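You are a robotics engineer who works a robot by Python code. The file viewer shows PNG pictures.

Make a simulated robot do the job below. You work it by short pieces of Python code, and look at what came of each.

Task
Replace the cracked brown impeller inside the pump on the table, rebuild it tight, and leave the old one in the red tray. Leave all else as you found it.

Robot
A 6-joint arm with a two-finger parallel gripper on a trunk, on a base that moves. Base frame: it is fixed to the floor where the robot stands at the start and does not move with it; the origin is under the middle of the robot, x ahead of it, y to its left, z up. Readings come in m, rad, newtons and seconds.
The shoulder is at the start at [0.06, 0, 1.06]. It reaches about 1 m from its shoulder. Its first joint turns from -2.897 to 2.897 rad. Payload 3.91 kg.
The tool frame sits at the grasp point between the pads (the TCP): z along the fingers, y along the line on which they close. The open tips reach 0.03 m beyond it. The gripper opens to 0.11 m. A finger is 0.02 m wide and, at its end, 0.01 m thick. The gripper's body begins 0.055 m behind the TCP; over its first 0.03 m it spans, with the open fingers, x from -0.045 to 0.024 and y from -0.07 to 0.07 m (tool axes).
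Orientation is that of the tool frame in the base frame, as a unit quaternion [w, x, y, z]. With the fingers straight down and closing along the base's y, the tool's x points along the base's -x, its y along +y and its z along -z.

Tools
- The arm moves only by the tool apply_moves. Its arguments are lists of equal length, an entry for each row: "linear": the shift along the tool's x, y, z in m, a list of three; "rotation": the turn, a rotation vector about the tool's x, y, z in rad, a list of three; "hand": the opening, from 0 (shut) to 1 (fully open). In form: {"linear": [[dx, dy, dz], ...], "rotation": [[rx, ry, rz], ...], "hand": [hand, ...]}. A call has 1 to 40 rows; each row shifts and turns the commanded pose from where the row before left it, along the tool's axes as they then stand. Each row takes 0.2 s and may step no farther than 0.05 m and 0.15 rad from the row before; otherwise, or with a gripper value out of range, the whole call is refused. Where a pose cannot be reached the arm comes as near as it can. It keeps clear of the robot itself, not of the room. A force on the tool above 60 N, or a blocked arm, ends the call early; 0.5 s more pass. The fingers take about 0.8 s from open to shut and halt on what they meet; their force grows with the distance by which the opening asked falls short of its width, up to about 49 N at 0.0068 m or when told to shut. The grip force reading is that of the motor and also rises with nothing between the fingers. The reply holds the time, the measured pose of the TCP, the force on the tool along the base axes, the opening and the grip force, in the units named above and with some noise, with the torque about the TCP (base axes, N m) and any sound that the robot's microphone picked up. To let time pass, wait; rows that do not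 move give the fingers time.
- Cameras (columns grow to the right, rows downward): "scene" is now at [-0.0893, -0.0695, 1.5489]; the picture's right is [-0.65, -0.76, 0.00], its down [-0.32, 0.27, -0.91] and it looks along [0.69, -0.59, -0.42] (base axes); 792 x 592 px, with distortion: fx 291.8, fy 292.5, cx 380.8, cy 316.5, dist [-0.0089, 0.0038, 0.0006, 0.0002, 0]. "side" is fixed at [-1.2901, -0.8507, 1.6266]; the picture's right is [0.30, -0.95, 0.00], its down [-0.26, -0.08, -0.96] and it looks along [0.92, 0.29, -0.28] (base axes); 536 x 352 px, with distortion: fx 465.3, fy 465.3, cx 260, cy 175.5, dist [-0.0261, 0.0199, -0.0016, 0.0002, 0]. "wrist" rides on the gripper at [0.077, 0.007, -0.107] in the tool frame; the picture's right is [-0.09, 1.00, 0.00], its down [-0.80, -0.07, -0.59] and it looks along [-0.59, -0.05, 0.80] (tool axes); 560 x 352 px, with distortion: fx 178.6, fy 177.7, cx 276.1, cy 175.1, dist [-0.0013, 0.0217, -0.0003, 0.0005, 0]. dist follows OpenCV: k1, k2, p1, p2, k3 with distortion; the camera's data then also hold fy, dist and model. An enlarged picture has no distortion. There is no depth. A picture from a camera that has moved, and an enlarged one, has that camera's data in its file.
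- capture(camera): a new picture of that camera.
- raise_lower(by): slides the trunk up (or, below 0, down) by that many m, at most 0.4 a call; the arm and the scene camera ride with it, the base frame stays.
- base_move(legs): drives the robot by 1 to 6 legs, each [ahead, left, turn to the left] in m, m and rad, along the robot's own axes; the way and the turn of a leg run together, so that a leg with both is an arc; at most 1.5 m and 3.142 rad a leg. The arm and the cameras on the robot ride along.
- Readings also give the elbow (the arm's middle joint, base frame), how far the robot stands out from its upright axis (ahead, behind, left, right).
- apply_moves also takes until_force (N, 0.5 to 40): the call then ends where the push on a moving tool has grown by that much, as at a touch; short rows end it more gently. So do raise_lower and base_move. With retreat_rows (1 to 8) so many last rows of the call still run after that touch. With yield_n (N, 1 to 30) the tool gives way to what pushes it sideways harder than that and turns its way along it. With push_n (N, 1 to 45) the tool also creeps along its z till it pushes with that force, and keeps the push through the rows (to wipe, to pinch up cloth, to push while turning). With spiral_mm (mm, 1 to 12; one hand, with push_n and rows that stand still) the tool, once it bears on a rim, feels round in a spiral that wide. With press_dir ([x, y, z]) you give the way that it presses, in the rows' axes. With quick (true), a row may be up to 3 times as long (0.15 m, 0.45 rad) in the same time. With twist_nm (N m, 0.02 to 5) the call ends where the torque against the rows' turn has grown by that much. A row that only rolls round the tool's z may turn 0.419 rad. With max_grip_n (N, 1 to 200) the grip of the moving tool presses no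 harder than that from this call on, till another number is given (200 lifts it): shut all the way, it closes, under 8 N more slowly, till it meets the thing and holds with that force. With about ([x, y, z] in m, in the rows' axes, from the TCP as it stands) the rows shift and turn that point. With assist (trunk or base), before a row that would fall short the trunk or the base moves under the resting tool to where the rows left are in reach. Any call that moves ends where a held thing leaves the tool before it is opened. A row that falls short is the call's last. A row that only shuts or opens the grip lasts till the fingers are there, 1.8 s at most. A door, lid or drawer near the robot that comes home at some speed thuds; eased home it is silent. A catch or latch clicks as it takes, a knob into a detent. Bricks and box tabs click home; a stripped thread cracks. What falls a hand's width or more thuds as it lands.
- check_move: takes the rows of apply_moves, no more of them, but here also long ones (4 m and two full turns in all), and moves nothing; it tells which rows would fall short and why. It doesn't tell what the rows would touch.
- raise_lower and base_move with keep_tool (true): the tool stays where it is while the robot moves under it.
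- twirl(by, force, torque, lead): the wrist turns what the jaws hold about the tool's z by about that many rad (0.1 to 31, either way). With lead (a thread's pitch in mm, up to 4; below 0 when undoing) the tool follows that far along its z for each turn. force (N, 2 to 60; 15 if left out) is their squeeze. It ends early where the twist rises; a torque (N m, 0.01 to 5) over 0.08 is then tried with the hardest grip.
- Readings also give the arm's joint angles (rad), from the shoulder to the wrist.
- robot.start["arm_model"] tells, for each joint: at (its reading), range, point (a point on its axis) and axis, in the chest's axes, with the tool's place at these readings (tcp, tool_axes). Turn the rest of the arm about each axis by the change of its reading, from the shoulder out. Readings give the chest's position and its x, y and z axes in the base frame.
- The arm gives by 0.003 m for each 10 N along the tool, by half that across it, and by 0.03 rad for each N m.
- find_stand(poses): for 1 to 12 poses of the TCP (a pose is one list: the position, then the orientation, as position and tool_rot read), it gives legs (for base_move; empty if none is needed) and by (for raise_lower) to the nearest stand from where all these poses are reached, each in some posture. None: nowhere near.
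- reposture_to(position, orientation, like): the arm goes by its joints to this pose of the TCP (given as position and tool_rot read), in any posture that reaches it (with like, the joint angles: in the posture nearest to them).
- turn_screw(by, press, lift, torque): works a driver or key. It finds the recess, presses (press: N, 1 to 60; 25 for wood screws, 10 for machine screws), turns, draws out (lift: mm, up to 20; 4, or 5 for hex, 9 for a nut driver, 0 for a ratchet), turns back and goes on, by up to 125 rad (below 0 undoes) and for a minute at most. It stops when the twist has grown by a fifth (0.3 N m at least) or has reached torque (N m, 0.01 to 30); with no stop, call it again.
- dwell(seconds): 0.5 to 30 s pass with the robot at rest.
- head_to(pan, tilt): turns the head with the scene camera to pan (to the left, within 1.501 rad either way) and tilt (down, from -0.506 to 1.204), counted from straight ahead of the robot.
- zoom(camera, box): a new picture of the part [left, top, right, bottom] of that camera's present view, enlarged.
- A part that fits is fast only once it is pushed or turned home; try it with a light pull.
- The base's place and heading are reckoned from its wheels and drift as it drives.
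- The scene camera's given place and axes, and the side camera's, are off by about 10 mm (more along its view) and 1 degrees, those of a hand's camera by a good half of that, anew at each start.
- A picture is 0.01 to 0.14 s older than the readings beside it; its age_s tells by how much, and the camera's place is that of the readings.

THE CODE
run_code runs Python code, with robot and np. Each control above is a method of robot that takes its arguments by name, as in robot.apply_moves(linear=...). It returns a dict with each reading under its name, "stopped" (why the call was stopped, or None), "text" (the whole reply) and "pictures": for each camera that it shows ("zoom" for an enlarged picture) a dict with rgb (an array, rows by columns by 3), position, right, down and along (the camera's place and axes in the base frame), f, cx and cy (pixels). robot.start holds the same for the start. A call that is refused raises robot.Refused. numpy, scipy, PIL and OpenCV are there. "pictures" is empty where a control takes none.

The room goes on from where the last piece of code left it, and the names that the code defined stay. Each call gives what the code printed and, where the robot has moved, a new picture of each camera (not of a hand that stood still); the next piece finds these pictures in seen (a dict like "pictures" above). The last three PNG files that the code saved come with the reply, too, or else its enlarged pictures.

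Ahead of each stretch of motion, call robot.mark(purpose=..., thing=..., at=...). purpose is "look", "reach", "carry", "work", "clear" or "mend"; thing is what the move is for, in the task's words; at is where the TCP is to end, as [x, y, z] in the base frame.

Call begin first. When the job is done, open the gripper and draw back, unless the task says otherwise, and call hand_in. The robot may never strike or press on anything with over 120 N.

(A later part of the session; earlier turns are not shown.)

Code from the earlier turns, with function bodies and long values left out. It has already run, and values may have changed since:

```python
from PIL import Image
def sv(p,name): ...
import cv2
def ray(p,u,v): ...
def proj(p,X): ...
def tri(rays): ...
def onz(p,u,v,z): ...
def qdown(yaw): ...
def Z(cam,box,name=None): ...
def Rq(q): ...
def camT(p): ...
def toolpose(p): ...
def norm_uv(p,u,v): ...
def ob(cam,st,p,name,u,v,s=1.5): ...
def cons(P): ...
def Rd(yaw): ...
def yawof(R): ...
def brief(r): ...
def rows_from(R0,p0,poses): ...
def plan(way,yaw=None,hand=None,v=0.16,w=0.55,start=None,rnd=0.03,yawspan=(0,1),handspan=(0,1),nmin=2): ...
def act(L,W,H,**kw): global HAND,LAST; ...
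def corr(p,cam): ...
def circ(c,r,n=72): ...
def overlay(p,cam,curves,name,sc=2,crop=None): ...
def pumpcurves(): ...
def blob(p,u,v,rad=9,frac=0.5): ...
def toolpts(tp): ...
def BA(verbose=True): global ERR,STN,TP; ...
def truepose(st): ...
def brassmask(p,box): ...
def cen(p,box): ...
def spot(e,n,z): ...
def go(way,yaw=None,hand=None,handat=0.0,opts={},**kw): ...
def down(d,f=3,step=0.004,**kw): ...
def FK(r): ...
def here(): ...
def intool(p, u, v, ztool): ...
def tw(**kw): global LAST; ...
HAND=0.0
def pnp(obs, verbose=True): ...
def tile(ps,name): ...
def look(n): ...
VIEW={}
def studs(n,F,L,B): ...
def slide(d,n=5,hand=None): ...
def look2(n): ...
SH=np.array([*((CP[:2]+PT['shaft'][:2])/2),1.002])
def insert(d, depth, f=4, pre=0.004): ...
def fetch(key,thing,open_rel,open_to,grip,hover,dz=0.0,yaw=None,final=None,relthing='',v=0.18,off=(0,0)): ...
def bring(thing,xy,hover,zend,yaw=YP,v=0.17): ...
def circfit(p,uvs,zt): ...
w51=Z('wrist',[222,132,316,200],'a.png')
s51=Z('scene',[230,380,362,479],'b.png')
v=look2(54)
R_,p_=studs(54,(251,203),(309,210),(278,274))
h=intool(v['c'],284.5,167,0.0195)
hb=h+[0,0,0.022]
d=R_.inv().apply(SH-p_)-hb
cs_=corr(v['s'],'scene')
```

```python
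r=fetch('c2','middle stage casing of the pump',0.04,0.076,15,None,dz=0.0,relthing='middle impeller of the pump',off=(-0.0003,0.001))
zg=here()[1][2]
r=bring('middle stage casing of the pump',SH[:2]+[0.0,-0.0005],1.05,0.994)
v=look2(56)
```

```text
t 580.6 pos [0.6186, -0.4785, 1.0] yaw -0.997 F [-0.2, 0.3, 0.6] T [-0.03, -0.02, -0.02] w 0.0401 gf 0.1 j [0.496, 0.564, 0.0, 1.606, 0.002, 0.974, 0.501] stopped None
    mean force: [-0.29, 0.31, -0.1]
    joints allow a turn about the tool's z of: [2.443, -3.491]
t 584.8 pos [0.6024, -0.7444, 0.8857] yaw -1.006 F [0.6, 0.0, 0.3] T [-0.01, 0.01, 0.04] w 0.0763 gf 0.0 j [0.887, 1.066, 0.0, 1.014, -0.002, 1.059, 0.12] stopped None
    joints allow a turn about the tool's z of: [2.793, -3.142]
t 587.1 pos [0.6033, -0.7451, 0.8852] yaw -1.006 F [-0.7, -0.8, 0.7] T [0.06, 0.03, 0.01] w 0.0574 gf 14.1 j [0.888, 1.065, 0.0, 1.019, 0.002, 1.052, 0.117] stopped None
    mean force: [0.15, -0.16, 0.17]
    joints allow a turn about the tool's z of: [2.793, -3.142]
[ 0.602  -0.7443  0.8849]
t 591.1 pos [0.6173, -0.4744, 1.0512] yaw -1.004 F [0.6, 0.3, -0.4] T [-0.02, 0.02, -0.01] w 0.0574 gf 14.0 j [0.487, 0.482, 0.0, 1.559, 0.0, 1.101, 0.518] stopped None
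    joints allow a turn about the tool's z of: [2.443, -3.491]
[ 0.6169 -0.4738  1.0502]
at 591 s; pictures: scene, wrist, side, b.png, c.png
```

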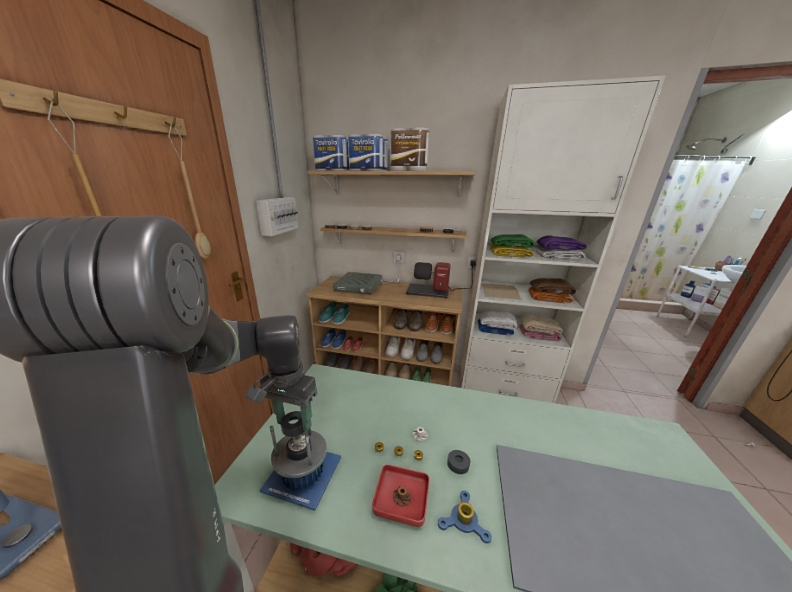

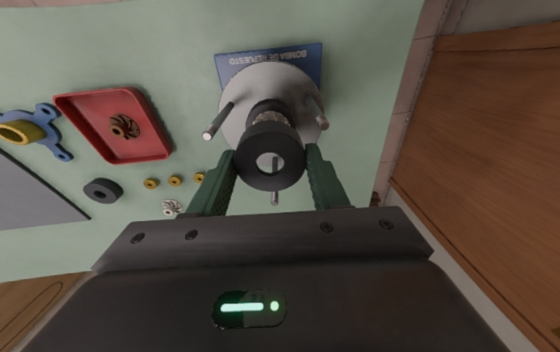

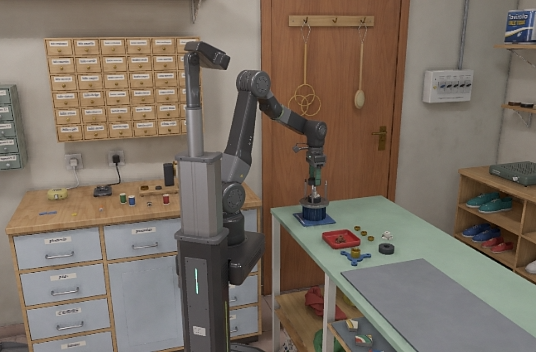

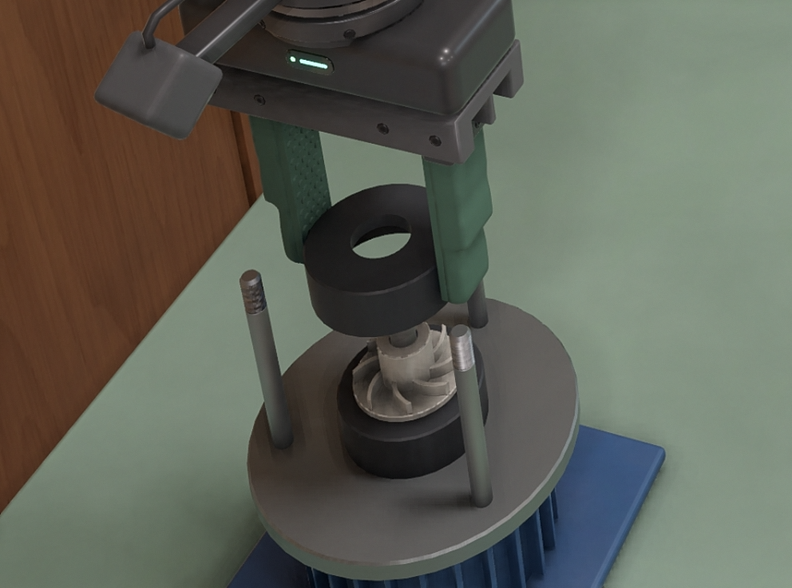

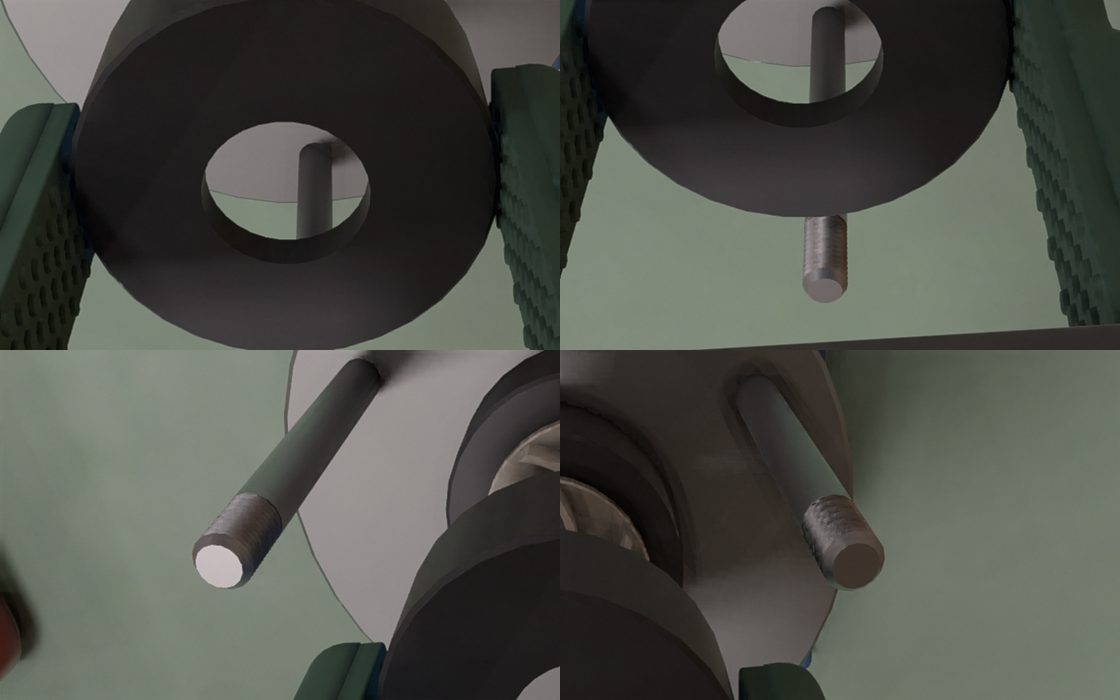

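```python
R_,p_=studs(56,(219,216),(297,215),(265,290))
zt_=0.8849-0.849-0.022
h,rad=circfit(v['c'],[(201,193),(371,189),(286,121.5),(288,263)],zt_); print(h,rad)
d=R_.inv().apply(np.r_[SH[:2],0.9795]-p_)-h; print(d)
cs_=corr(v['s'],'scene'); print('scene check',onz(cs_,380.5,236,p_[2]-zt_),R_.apply(h)+p_)
r=insert(d,d[2]+0.005,f=4)
print(here()[1])
w57=Z('wrist',[222,132,316,200],'a.png')
s57=Z('scene',[230,380,362,479],'b.png')
d57=Z('side',[270,165,360,225],'c.png')
```

```text
pnp corr [ 0.0007 -0.     -0.0008 -0.0003  0.0016  0.0006] res [-0.439  -0.3305  0.3301  0.4118  0.2046 -0.2764]
[ 0.6166 -0.4723  1.0509] [ 0.0002  0.0018 -0.0016]
[0.0017 0.0001 0.0139] 0.011227938591808661
[-0.0027 -0.0018  0.0575]
scene check [ 0.615  -0.4712  1.037 ] [ 0.6157 -0.4707  1.037 ]
t 594.5 pos [0.6175, -0.478, 0.9944] yaw -1.004 F [0.3, 0.2, -0.5] T [0.01, 0.02, 0.0] w 0.0574 gf 13.8 j [0.494, 0.571, 0.0, 1.616, 0.0, 0.956, 0.511] stopped stopped in row 14: the force on the tool changed by as much as was asked; the commanded pose now lies on the row's line, as far along as the tool got
    joints allow a turn about the tool's z of: [2.443, -3.491]
    stopped in row 14: the force on the tool changed by as much as was asked; the commanded pose now lies on the row's line, as far along as the tool got
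[ 0.617  -0.477   0.9949]
at 595 s; pictures: scene, wrist, side, a.png, b.png, c.png
```

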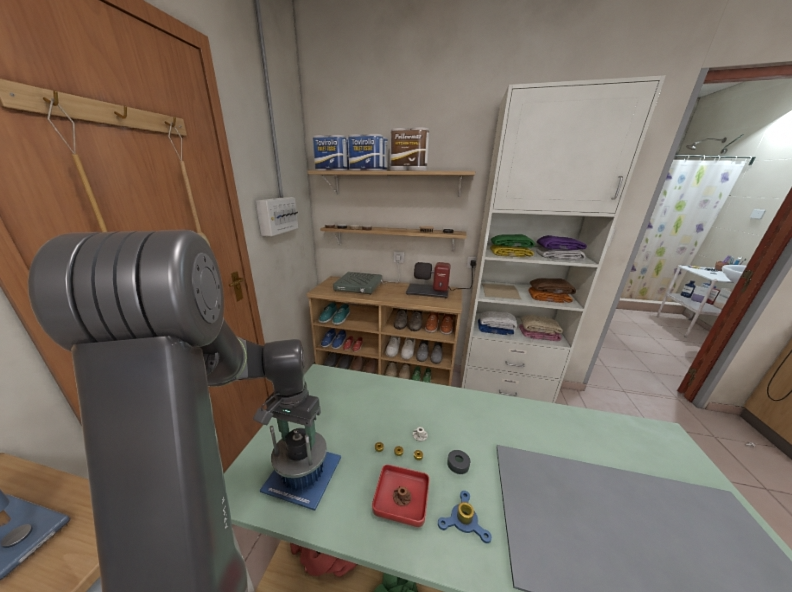

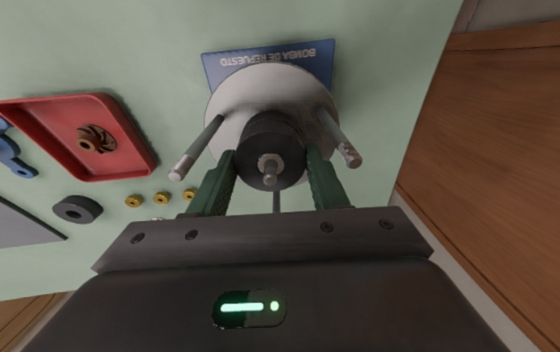

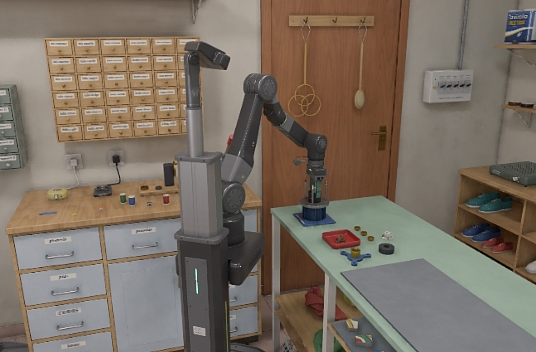

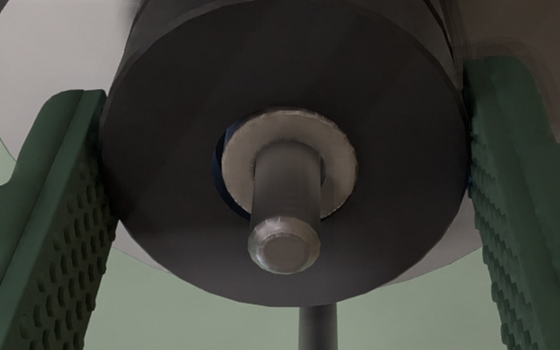

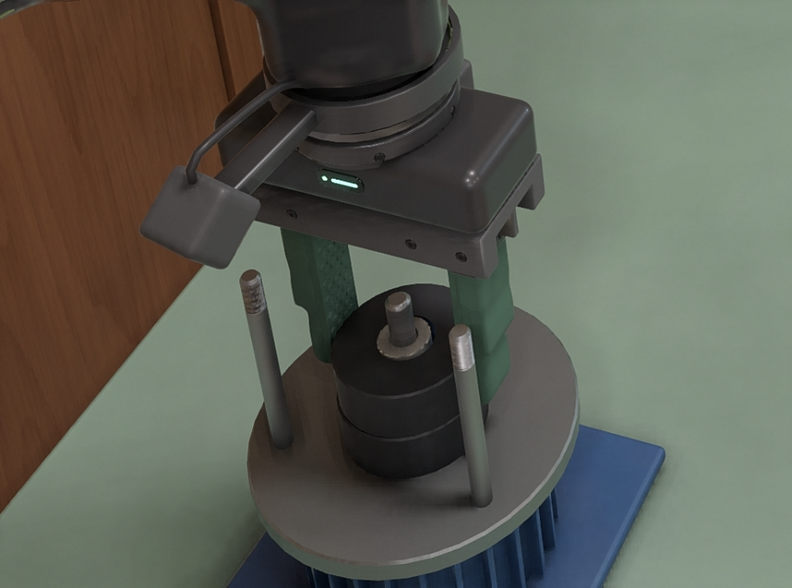

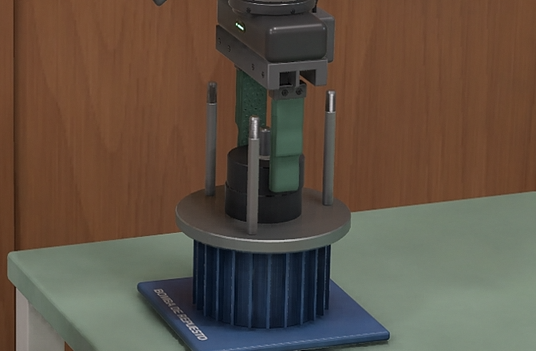

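```python
a=VIEW[30]['s']['rgb'][270:490,320:500]; b=s57['rgb'][270:490,320:500]
im=np.hstack([a,b]).astype(float); im=255*(im/255)**0.6
Image.fromarray(cv2.resize(im.astype('uint8'),None,fx=4,fy=4,interpolation=cv2.INTER_CUBIC)).save('a.png')
R_,p_=here()
print('shaft tip',intool(w57,284,252,p_[2]-1.002),'hole',h)
print('hub',circfit(w57,[(221,170),(357,165),(288,112)],p_[2]-0.981))
```

```text
shaft tip [ 0.0023  0.0006 -0.0071] hole [0.0017 0.0001 0.0139]
hub (array([0.0013, 0.0007, 0.0139]), np.float64(0.010428099207957635))
at 595 s; pictures: a.png
```

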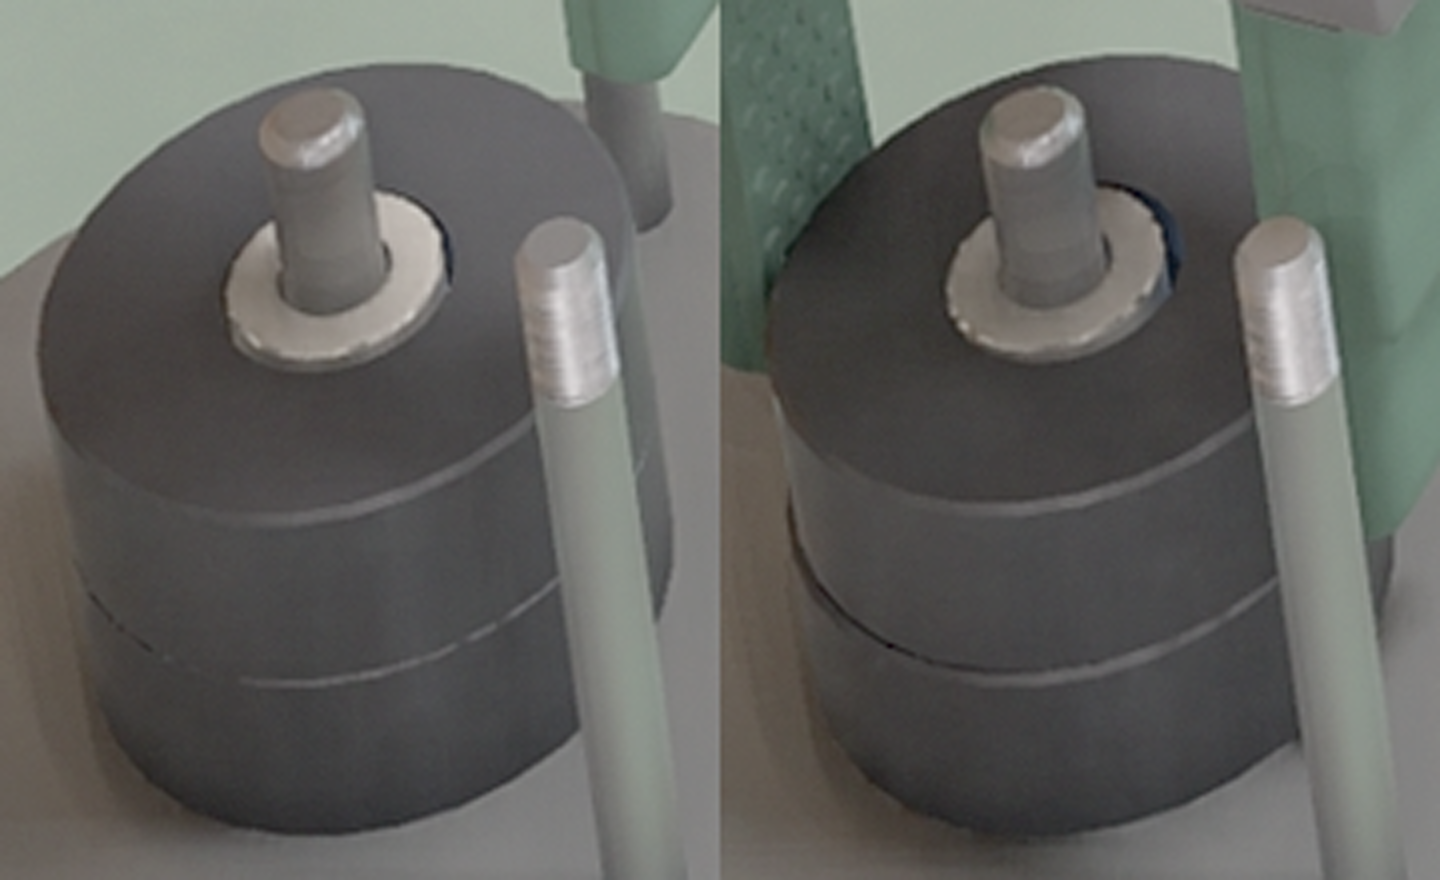

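```python
robot.mark(purpose='work',thing='middle stage casing of the pump',at=[0.617,-0.476,0.994])
r=act([[0.0007,0.0008,0.0],[0,0,0.0008]],[[0,0,0]]*2,[HAND]*2)
s58=Z('scene',[230,380,362,479])
r=fetch('i1','top impeller of the pump',0.074,0.04,14,None,dz=-0.0007,relthing='middle stage casing of the pump',off=(0,0.001))
zg=here()[1][2]
r=bring('top impeller of the pump',SH[:2]+[0.0,-0.001],1.055,1.022)
v=look2(59)
im=np.hstack([a,s58['rgb'][270:490,320:500],v['s']['rgb'][270:490,320:500]]).astype(float); im=255*(im/255)**0.6
Image.fromarray(cv2.resize(im.astype('uint8'),None,fx=3,fy=3,interpolation=cv2.INTER_CUBIC)).save('a.png')
```

```text
t 595.2 pos [0.6184, -0.4769, 0.9943] yaw -1.004 F [0.0, -0.3, 1.5] T [0.04, -0.01, 0.01] w 0.0574 gf 13.9 j [0.492, 0.571, 0.0, 1.616, 0.0, 0.956, 0.513] stopped None
    joints allow a turn about the tool's z of: [2.443, -3.491]
t 595.9 pos [0.6163, -0.4749, 0.9939] yaw -1.004 F [1.1, 0.3, 0.6] T [0.04, 0.0, -0.01] w 0.0746 gf 0.1 j [0.492, 0.571, 0.0, 1.618, 0.0, 0.955, 0.513] stopped None
    mean force: [-0.1, -0.3, 1.09]
    joints allow a turn about the tool's z of: [2.443, -3.491]
t 600.9 pos [0.5059, -0.7988, 0.8894] yaw -1.003 F [-0.5, 0.6, 0.1] T [-0.01, 0.01, 0.02] w 0.0417 gf 0.1 j [1.059, 1.063, 0.0, 1.007, 0.005, 1.07, -0.059] stopped None
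    joints allow a turn about the tool's z of: [2.967, -2.967]
t 602.7 pos [0.506, -0.7989, 0.8899] yaw -1.002 F [-0.1, -0.5, 1.5] T [0.01, 0.03, 0.02] w 0.0205 gf 11.6 j [1.058, 1.061, 0.0, 1.009, 0.0, 1.068, -0.054] stopped None
    mean force: [0.0, 0.16, 0.11]
    joints allow a turn about the tool's z of: [2.967, -2.967]
[ 0.5059 -0.7981  0.8903]
t 606.9 pos [0.6169, -0.4742, 1.0542] yaw -1.003 F [-0.6, 0.6, -0.3] T [0.01, 0.02, -0.01] w 0.0205 gf 11.4 j [0.489, 0.476, 0.0, 1.555, 0.0, 1.11, 0.515] stopped None
    joints allow a turn about the tool's z of: [2.443, -3.491]
[ 0.6164 -0.4737  1.0547]
at 607 s; pictures: scene, wrist, side, b.png, c.png, a.png
```

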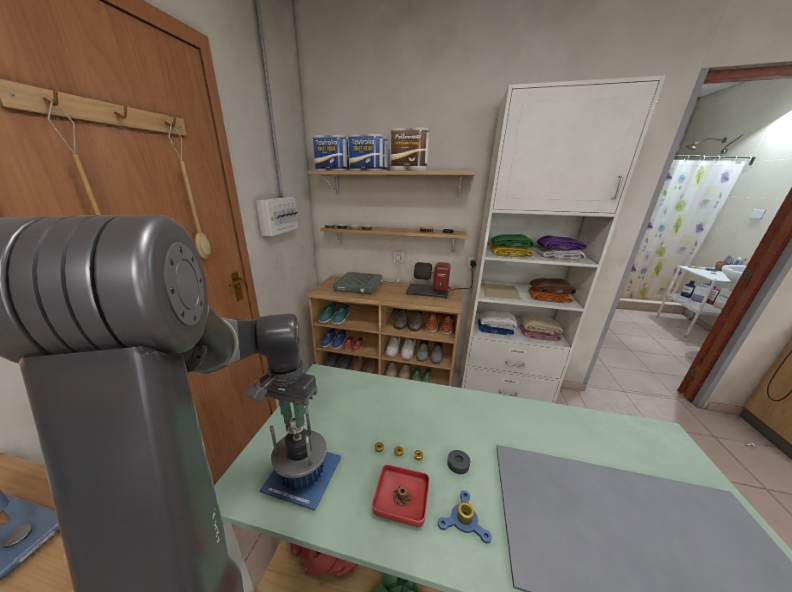

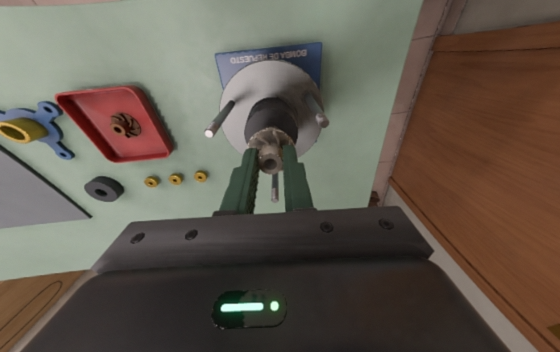

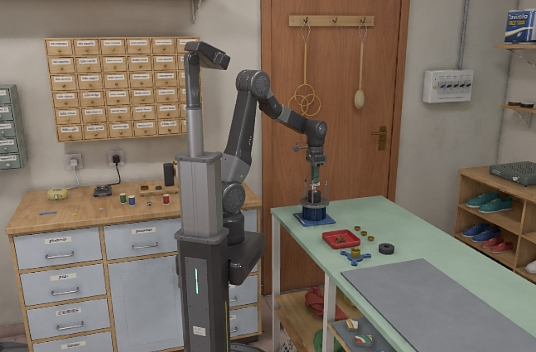

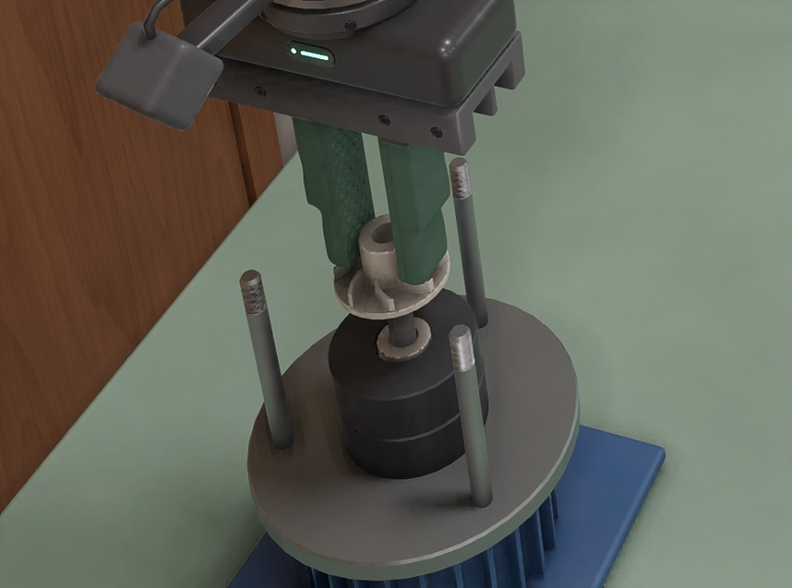

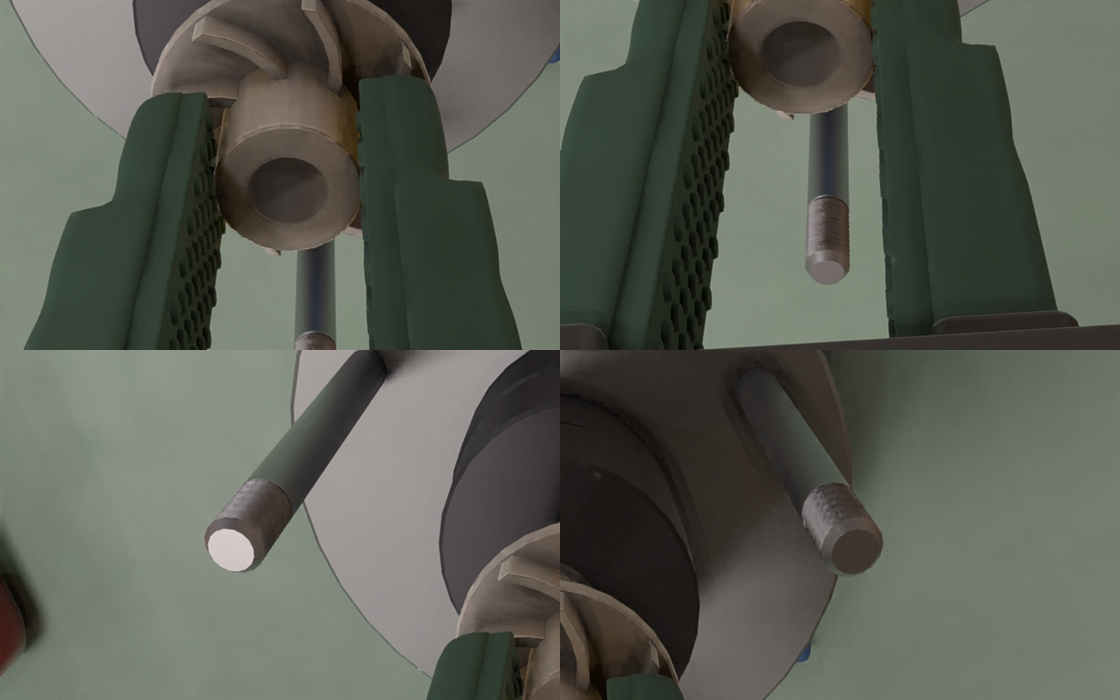

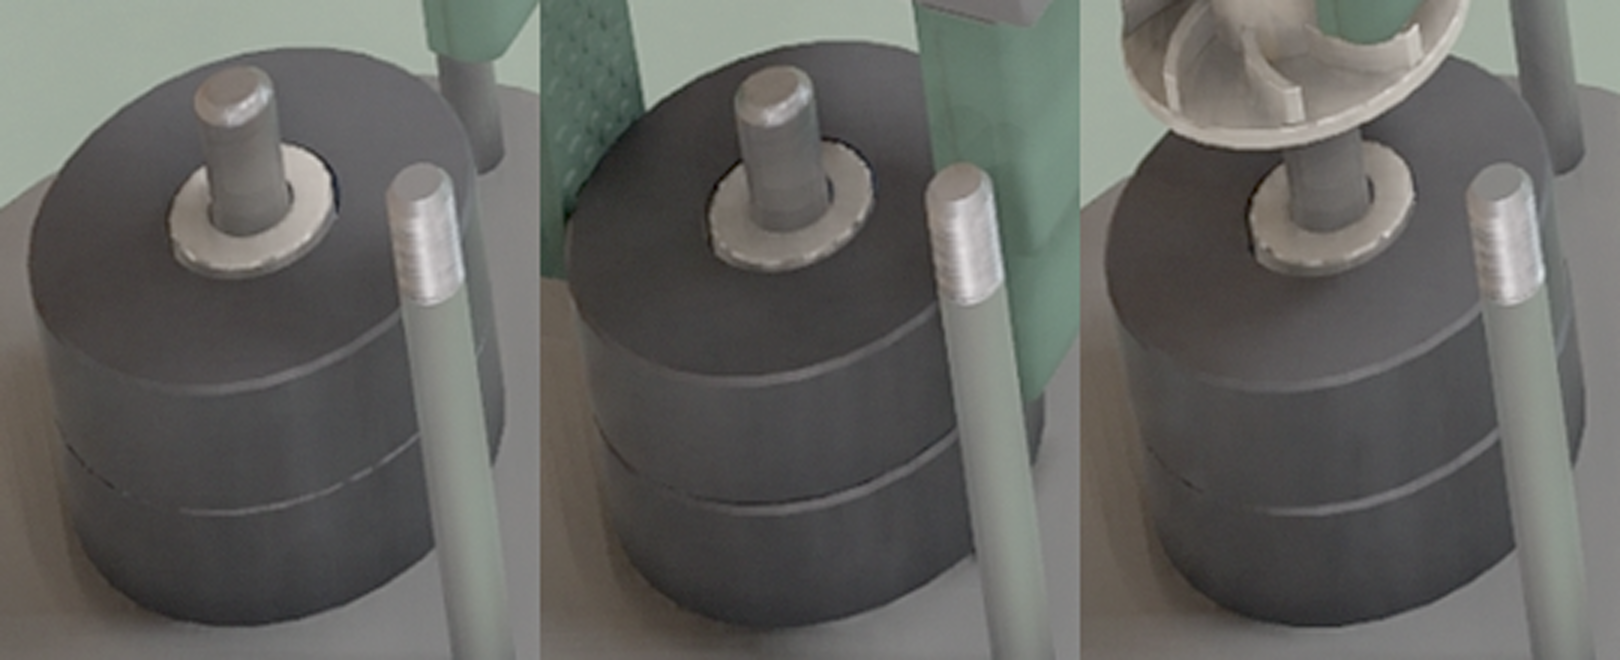

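```python
R_,p_=studs(59,(231,200),(295,201),(268,272))
zt_=zg-0.871
h=intool(v['c'],288,190,zt_); hb=h+[0,0,0.022]; print('in hand',h)
d=R_.inv().apply(SH-p_)-hb; print('shaft - bore (tool)',d)
cs_=corr(v['s'],'scene'); print('scene check',onz(cs_,384,233,p_[2]-zt_),R_.apply(h)+p_)
assert np.abs(d[:2]).max()<0.005
r=insert(d,p_[2]-1.022+0.005,f=4)
print(here()[1])
w60=Z('wrist',[170,95,370,220],'a.png')
s60=Z('scene',[230,380,362,479],'b.png')
```

```text
pnp corr [ 0.0006  0.0001 -0.0008 -0.0001  0.0008  0.0001] res [-0.1955 -0.0332  0.3806  0.2501 -0.2077 -0.4004]
[ 0.6163 -0.4729  1.0548] [-0.0006  0.0012 -0.0002]
in hand [-0.0008 -0.      0.0193]
shaft - bore (tool) [ 0.0003 -0.0012  0.0115]
scene check [ 0.6172 -0.4734  1.0355] [ 0.6167 -0.4736  1.0355]
t 608.5 pos [0.6154, -0.4753, 1.0421] yaw -1.003 F [-0.5, -0.5, 0.1] T [0.01, -0.03, -0.03] w 0.0205 gf 11.5 j [0.492, 0.492, 0.0, 1.573, 0.0, 1.075, 0.511] stopped stopped in row 6: the force on the tool changed by as much as was asked; the commanded pose now lies on the row's line, as far along as the tool got
    joints allow a turn about the tool's z of: [2.443, -3.491]
    stopped in row 6: the force on the tool changed by as much as was asked; the commanded pose now lies on the row's line, as far along as the tool got
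[ 0.6142 -0.4755  1.0423]
at 609 s; pictures: scene, wrist, side, a.png, b.png
```

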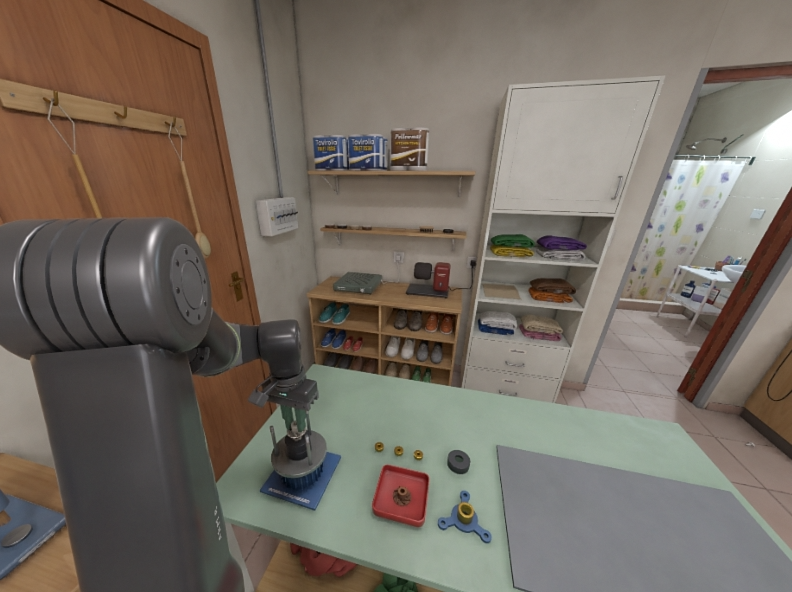

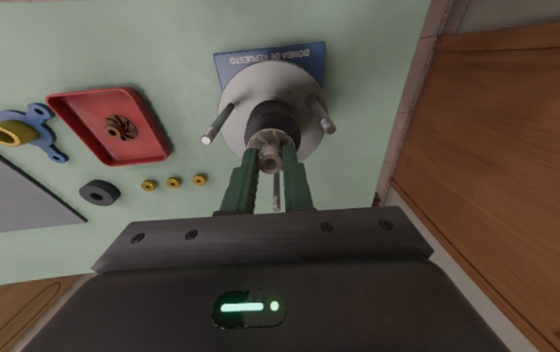

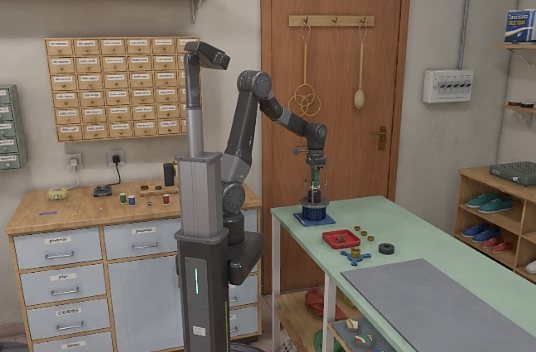

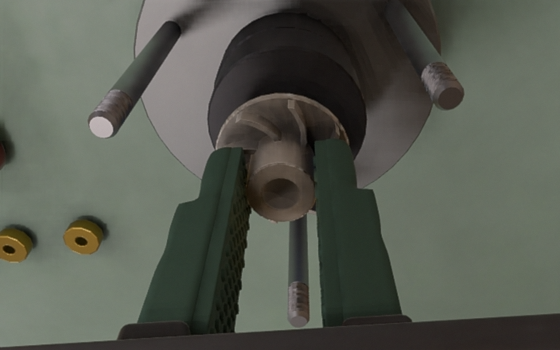

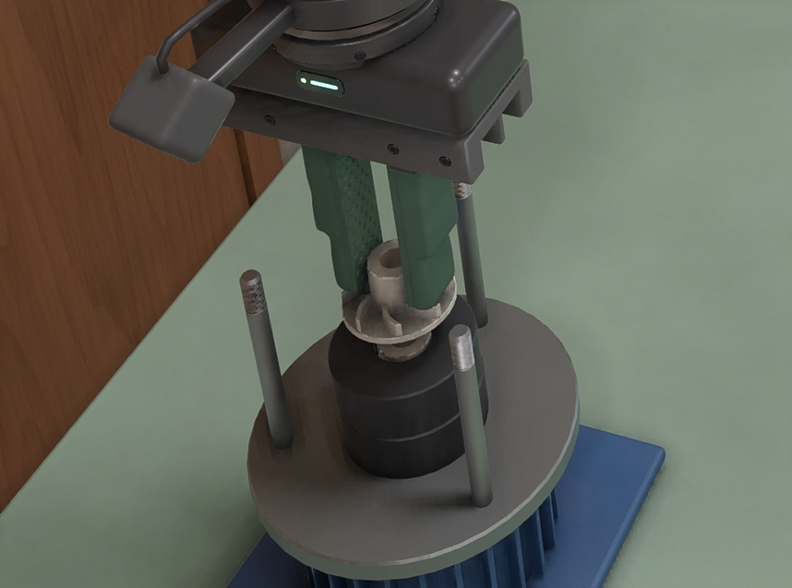

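```python
v=look2(61)
print(here()[1])
```

```text
[ 0.6142 -0.4755  1.0423]
at 609 s; pictures: b.png, c.png
```

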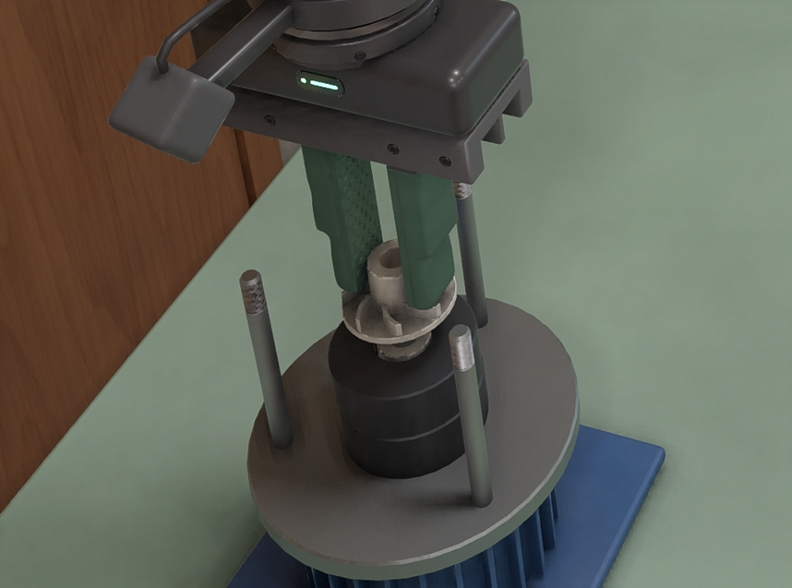

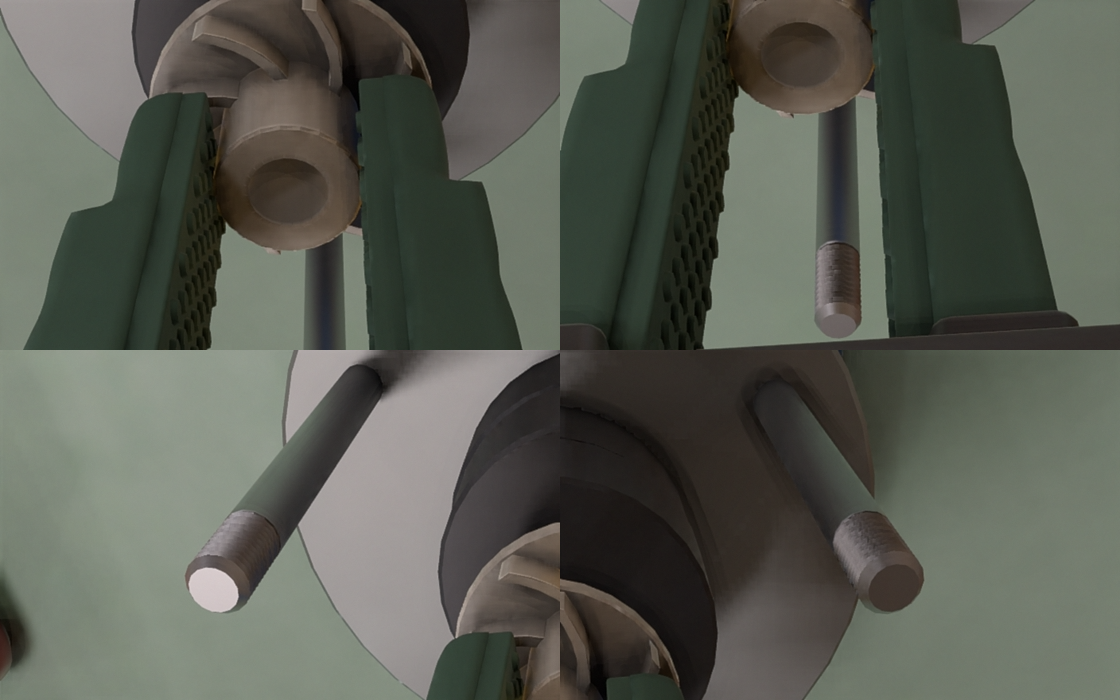

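```python
R_,p_=studs(61,(212,240),(335,237),(279,326))
h=intool(v['c'],287.5,191,zt_); hb=h+[0,0,0.022]; print('in hand',h)
d=R_.inv().apply(SH-p_)-hb; print('shaft - bore (tool)',d)
cs_=corr(v['s'],'scene'); print('scene check',onz(cs_,393,257,p_[2]-zt_),R_.apply(h)+p_)
```

```text
pnp corr [ 0.0005 -0.     -0.0008  0.0007  0.0014 -0.0007] res [ 0.099   0.0142  0.3214  0.0596 -0.3712 -0.2908]
[ 0.6149 -0.4741  1.0416] [-0.0011 -0.     -0.0009]
in hand [-0.001  -0.0001  0.0193]
shaft - bore (tool) [ 0.0008  0.0008 -0.0016]
scene check [ 0.6165 -0.4753  1.0224] [ 0.6153 -0.4751  1.0224]
at 609 s; pictures: none, as the robot has not moved
```

```python
robot.mark(purpose='carry',thing='top impeller of the pump',at=[0.6155,-0.474,1.022])
L=[[0.0009,0.0007,-0.0003],[0,0,0.001],[0,0,0.002]]+[[0,0,0.004]]*5+[[0,0,0.003]]
r=act(L,[[0,0,0]]*len(L),[HAND]*len(L),until_force=5)
print(here()[1])
w62=Z('wrist',[170,95,370,220],'a.png')
s62=Z('scene',[230,380,362,479],'b.png')
```

```text
t 610.9 pos [0.6155, -0.4748, 1.0222] yaw -1.003 F [0.2, 0.1, 0.2] T [0.0, 0.02, 0.0] w 0.0205 gf 11.7 j [0.49, 0.522, 0.0, 1.595, 0.0, 1.023, 0.513] stopped stopped in row 9: the force on the tool changed by as much as was asked; the commanded pose now lies on the row's line, as far along as the tool got
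    joints allow a turn about the tool's z of: [2.443, -3.491]
    stopped in row 9: the force on the tool changed by as much as was asked; the commanded pose now lies on the row's line, as far along as the tool got
[ 0.615  -0.4742  1.0225]
at 611 s; pictures: scene, wrist, side, a.png, b.png
```

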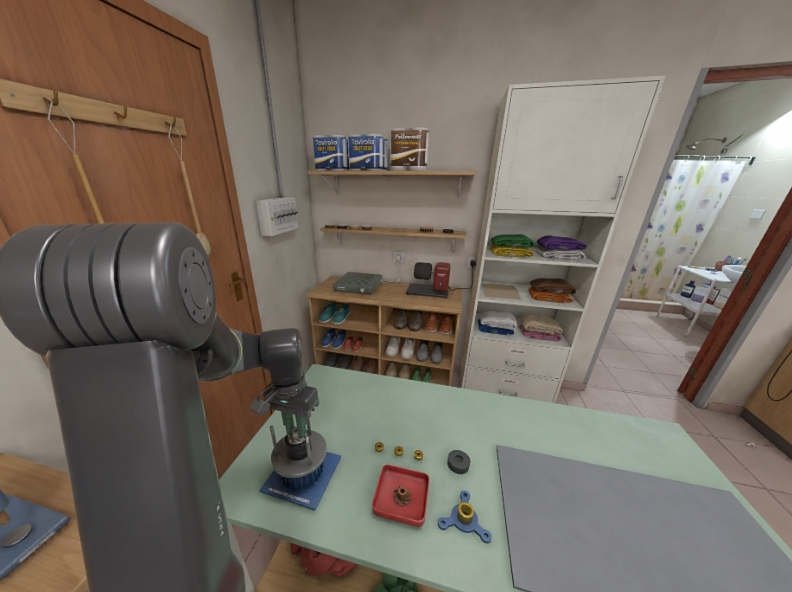

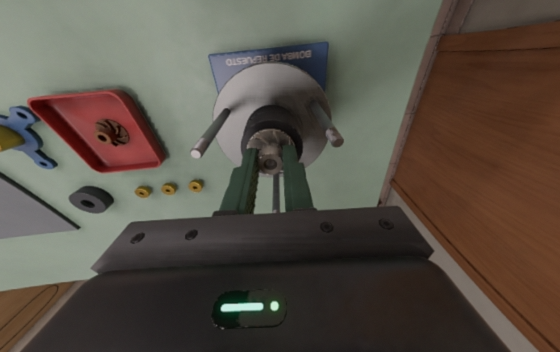

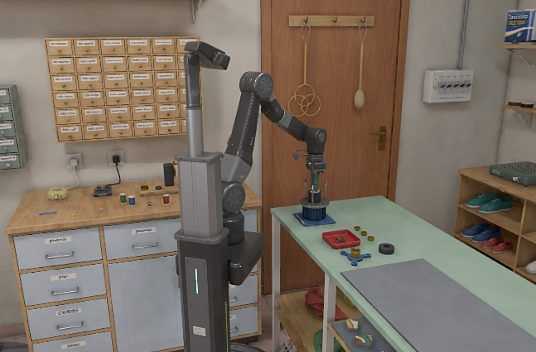

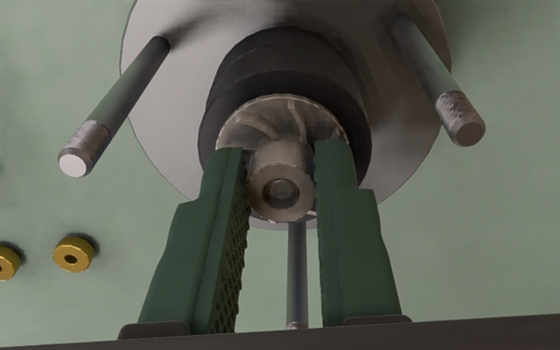

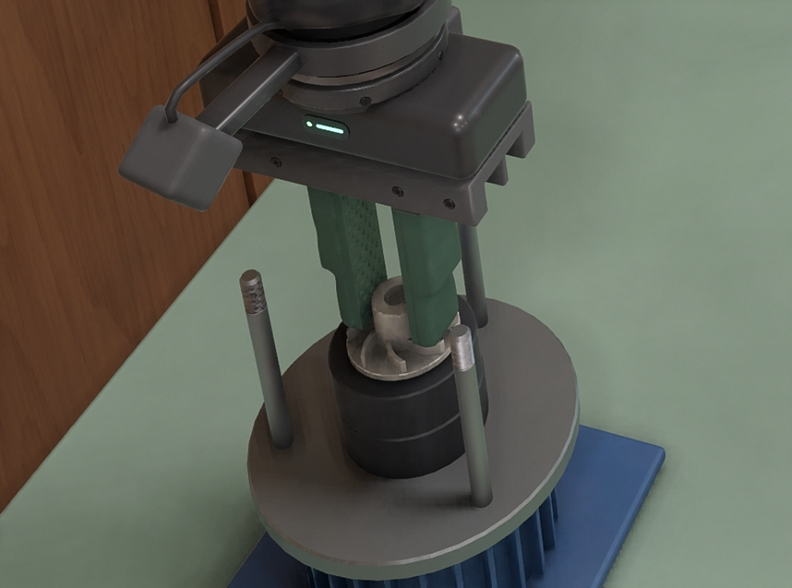

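```python
r=fetch('c1','top stage casing of the pump',0.04,0.076,15,None,dz=0.0,relthing='top impeller of the pump',off=(0.0003,0.001))
zg=here()[1][2]
r=bring('top stage casing of the pump',SH[:2]+[0.0,-0.001],1.05,1.015)
v=look2(63)
```

```text
t 611.6 pos [0.616, -0.4751, 1.0228] yaw -1.003 F [0.1, 0.0, -0.3] T [-0.02, -0.06, 0.0] w 0.0403 gf 0.1 j [0.49, 0.522, 0.0, 1.597, 0.0, 1.025, 0.513] stopped None
    mean force: [-0.09, 0.24, -0.23]
    joints allow a turn about the tool's z of: [2.443, -3.491]
t 616.4 pos [0.3748, -0.8003, 0.8824] yaw -1.011 F [-0.1, -0.8, -0.4] T [-0.01, 0.02, 0.01] w 0.0763 gf 0.1 j [1.253, 1.005, 0.0, 1.161, 0.003, 0.977, -0.244] stopped None
    joints allow a turn about the tool's z of: [3.142, -2.618]
t 618.4 pos [0.3741, -0.8023, 0.8838] yaw -0.999 F [-0.8, 0.5, 3.1] T [-0.06, -0.04, -0.02] w 0.0576 gf 14.7 j [1.253, 1.004, 0.0, 1.166, 0.002, 0.97, -0.251] stopped None
    mean force: [0.1, 0.11, 0.2]
    joints allow a turn about the tool's z of: [3.142, -2.618]
[ 0.3734 -0.8012  0.8837]
t 623.3 pos [0.6168, -0.4774, 1.0485] yaw -1.012 F [-0.9, -0.2, -0.8] T [0.01, 0.0, -0.03] w 0.0576 gf 14.4 j [0.494, 0.487, 0.0, 1.553, 0.005, 1.098, 0.517] stopped None
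    joints allow a turn about the tool's z of: [2.443, -3.491]
[ 0.6174 -0.4767  1.0488]
at 623 s; pictures: scene, wrist, side, b.png, c.png
```

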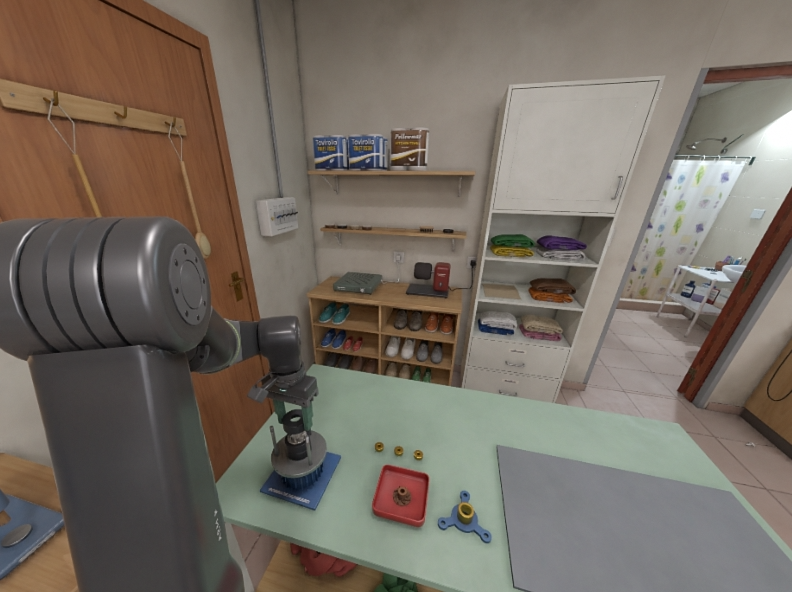

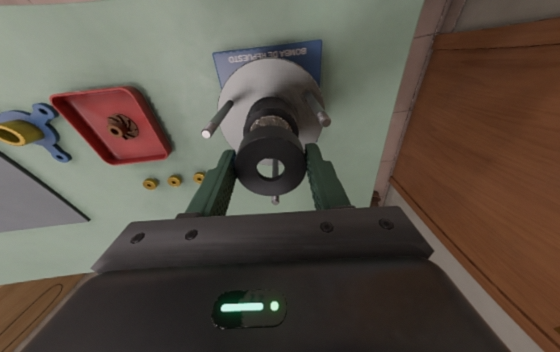

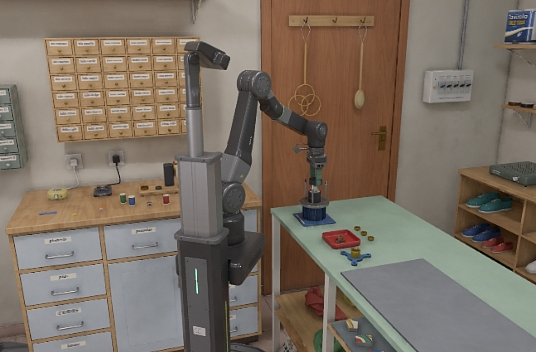

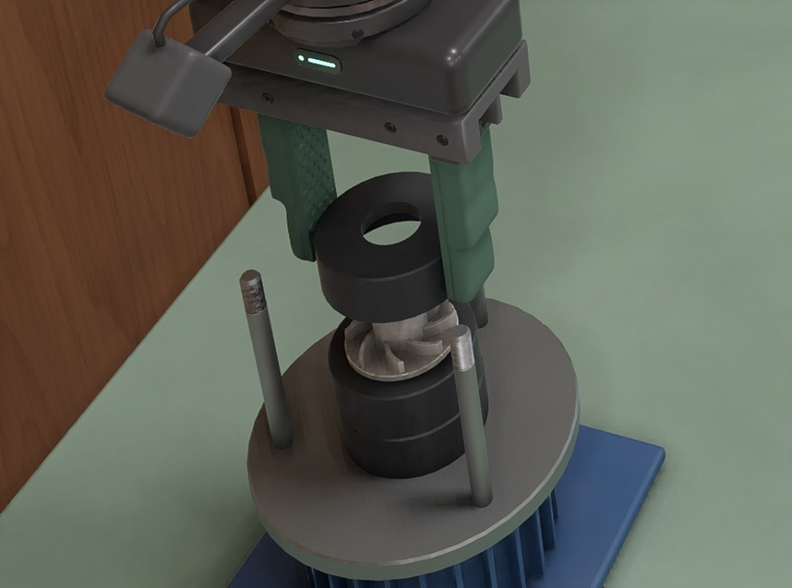

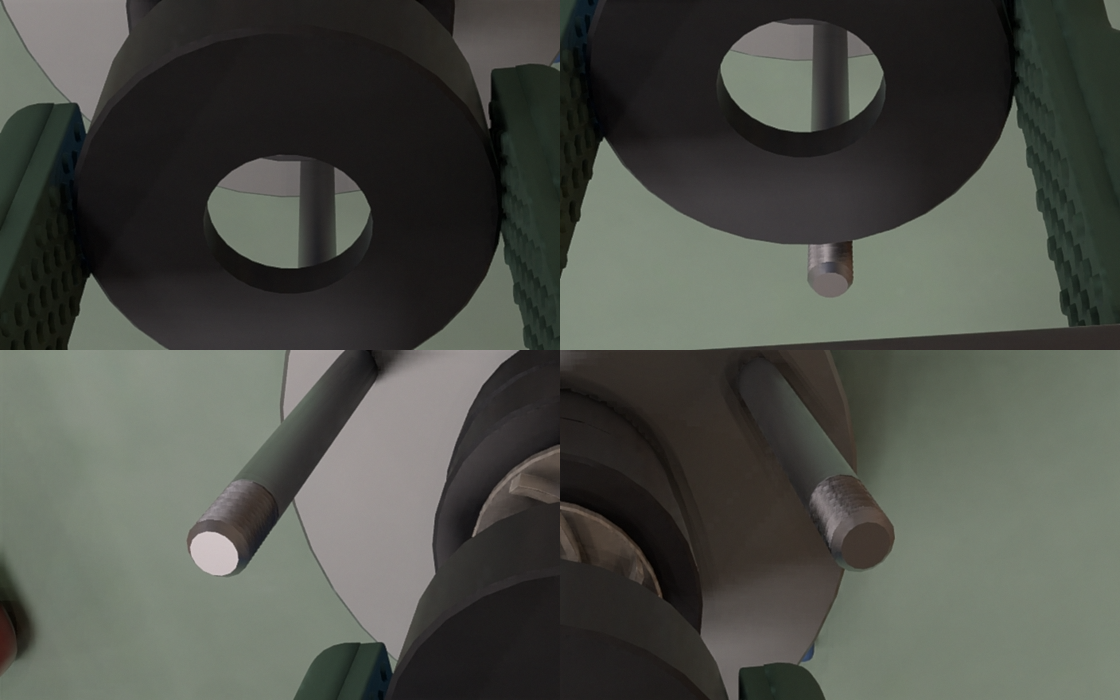

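```python
R_,p_=studs(63,(214,203),(307,196),(270,285))
zt_=zg-0.849-0.022
h,rad=circfit(v['c'],[(203,226),(374,222),(287,154),(289,293.5)],zt_); print(h,rad)
d=R_.inv().apply(np.r_[SH[:2],1.0015]-p_)-h; print(d)
cs_=corr(v['s'],'scene'); print('scene check',onz(cs_,391,223,p_[2]-zt_),R_.apply(h)+p_)
r=insert(d,d[2]-0.008,f=4)
print(here()[1])
v=look2(64)
```

```text
pnp corr [ 0.0001  0.0006  0.0016 -0.0001  0.0016  0.0005] res [-0.3882  0.3157  0.0538 -0.2892  0.5384 -0.1728]
[ 0.6172 -0.4751  1.0493] [ 0.0031 -0.0014 -0.0078]
[-0.0025  0.      0.0127] 0.01142480618419376
[ 0.0043 -0.001   0.0351]
scene check [ 0.6191 -0.4774  1.0366] [ 0.6186 -0.4772  1.0366]
t 625.3 pos [0.6149, -0.4721, 1.0229] yaw -1.011 F [0.0, 0.3, -0.4] T [-0.01, 0.0, 0.02] w 0.0576 gf 15.0 j [0.489, 0.518, 0.0, 1.599, 0.005, 1.023, 0.52] stopped None
    joints allow a turn about the tool's z of: [2.443, -3.491]
[ 0.6147 -0.4715  1.0225]
at 625 s; pictures: scene, wrist, side, b.png, c.png
```

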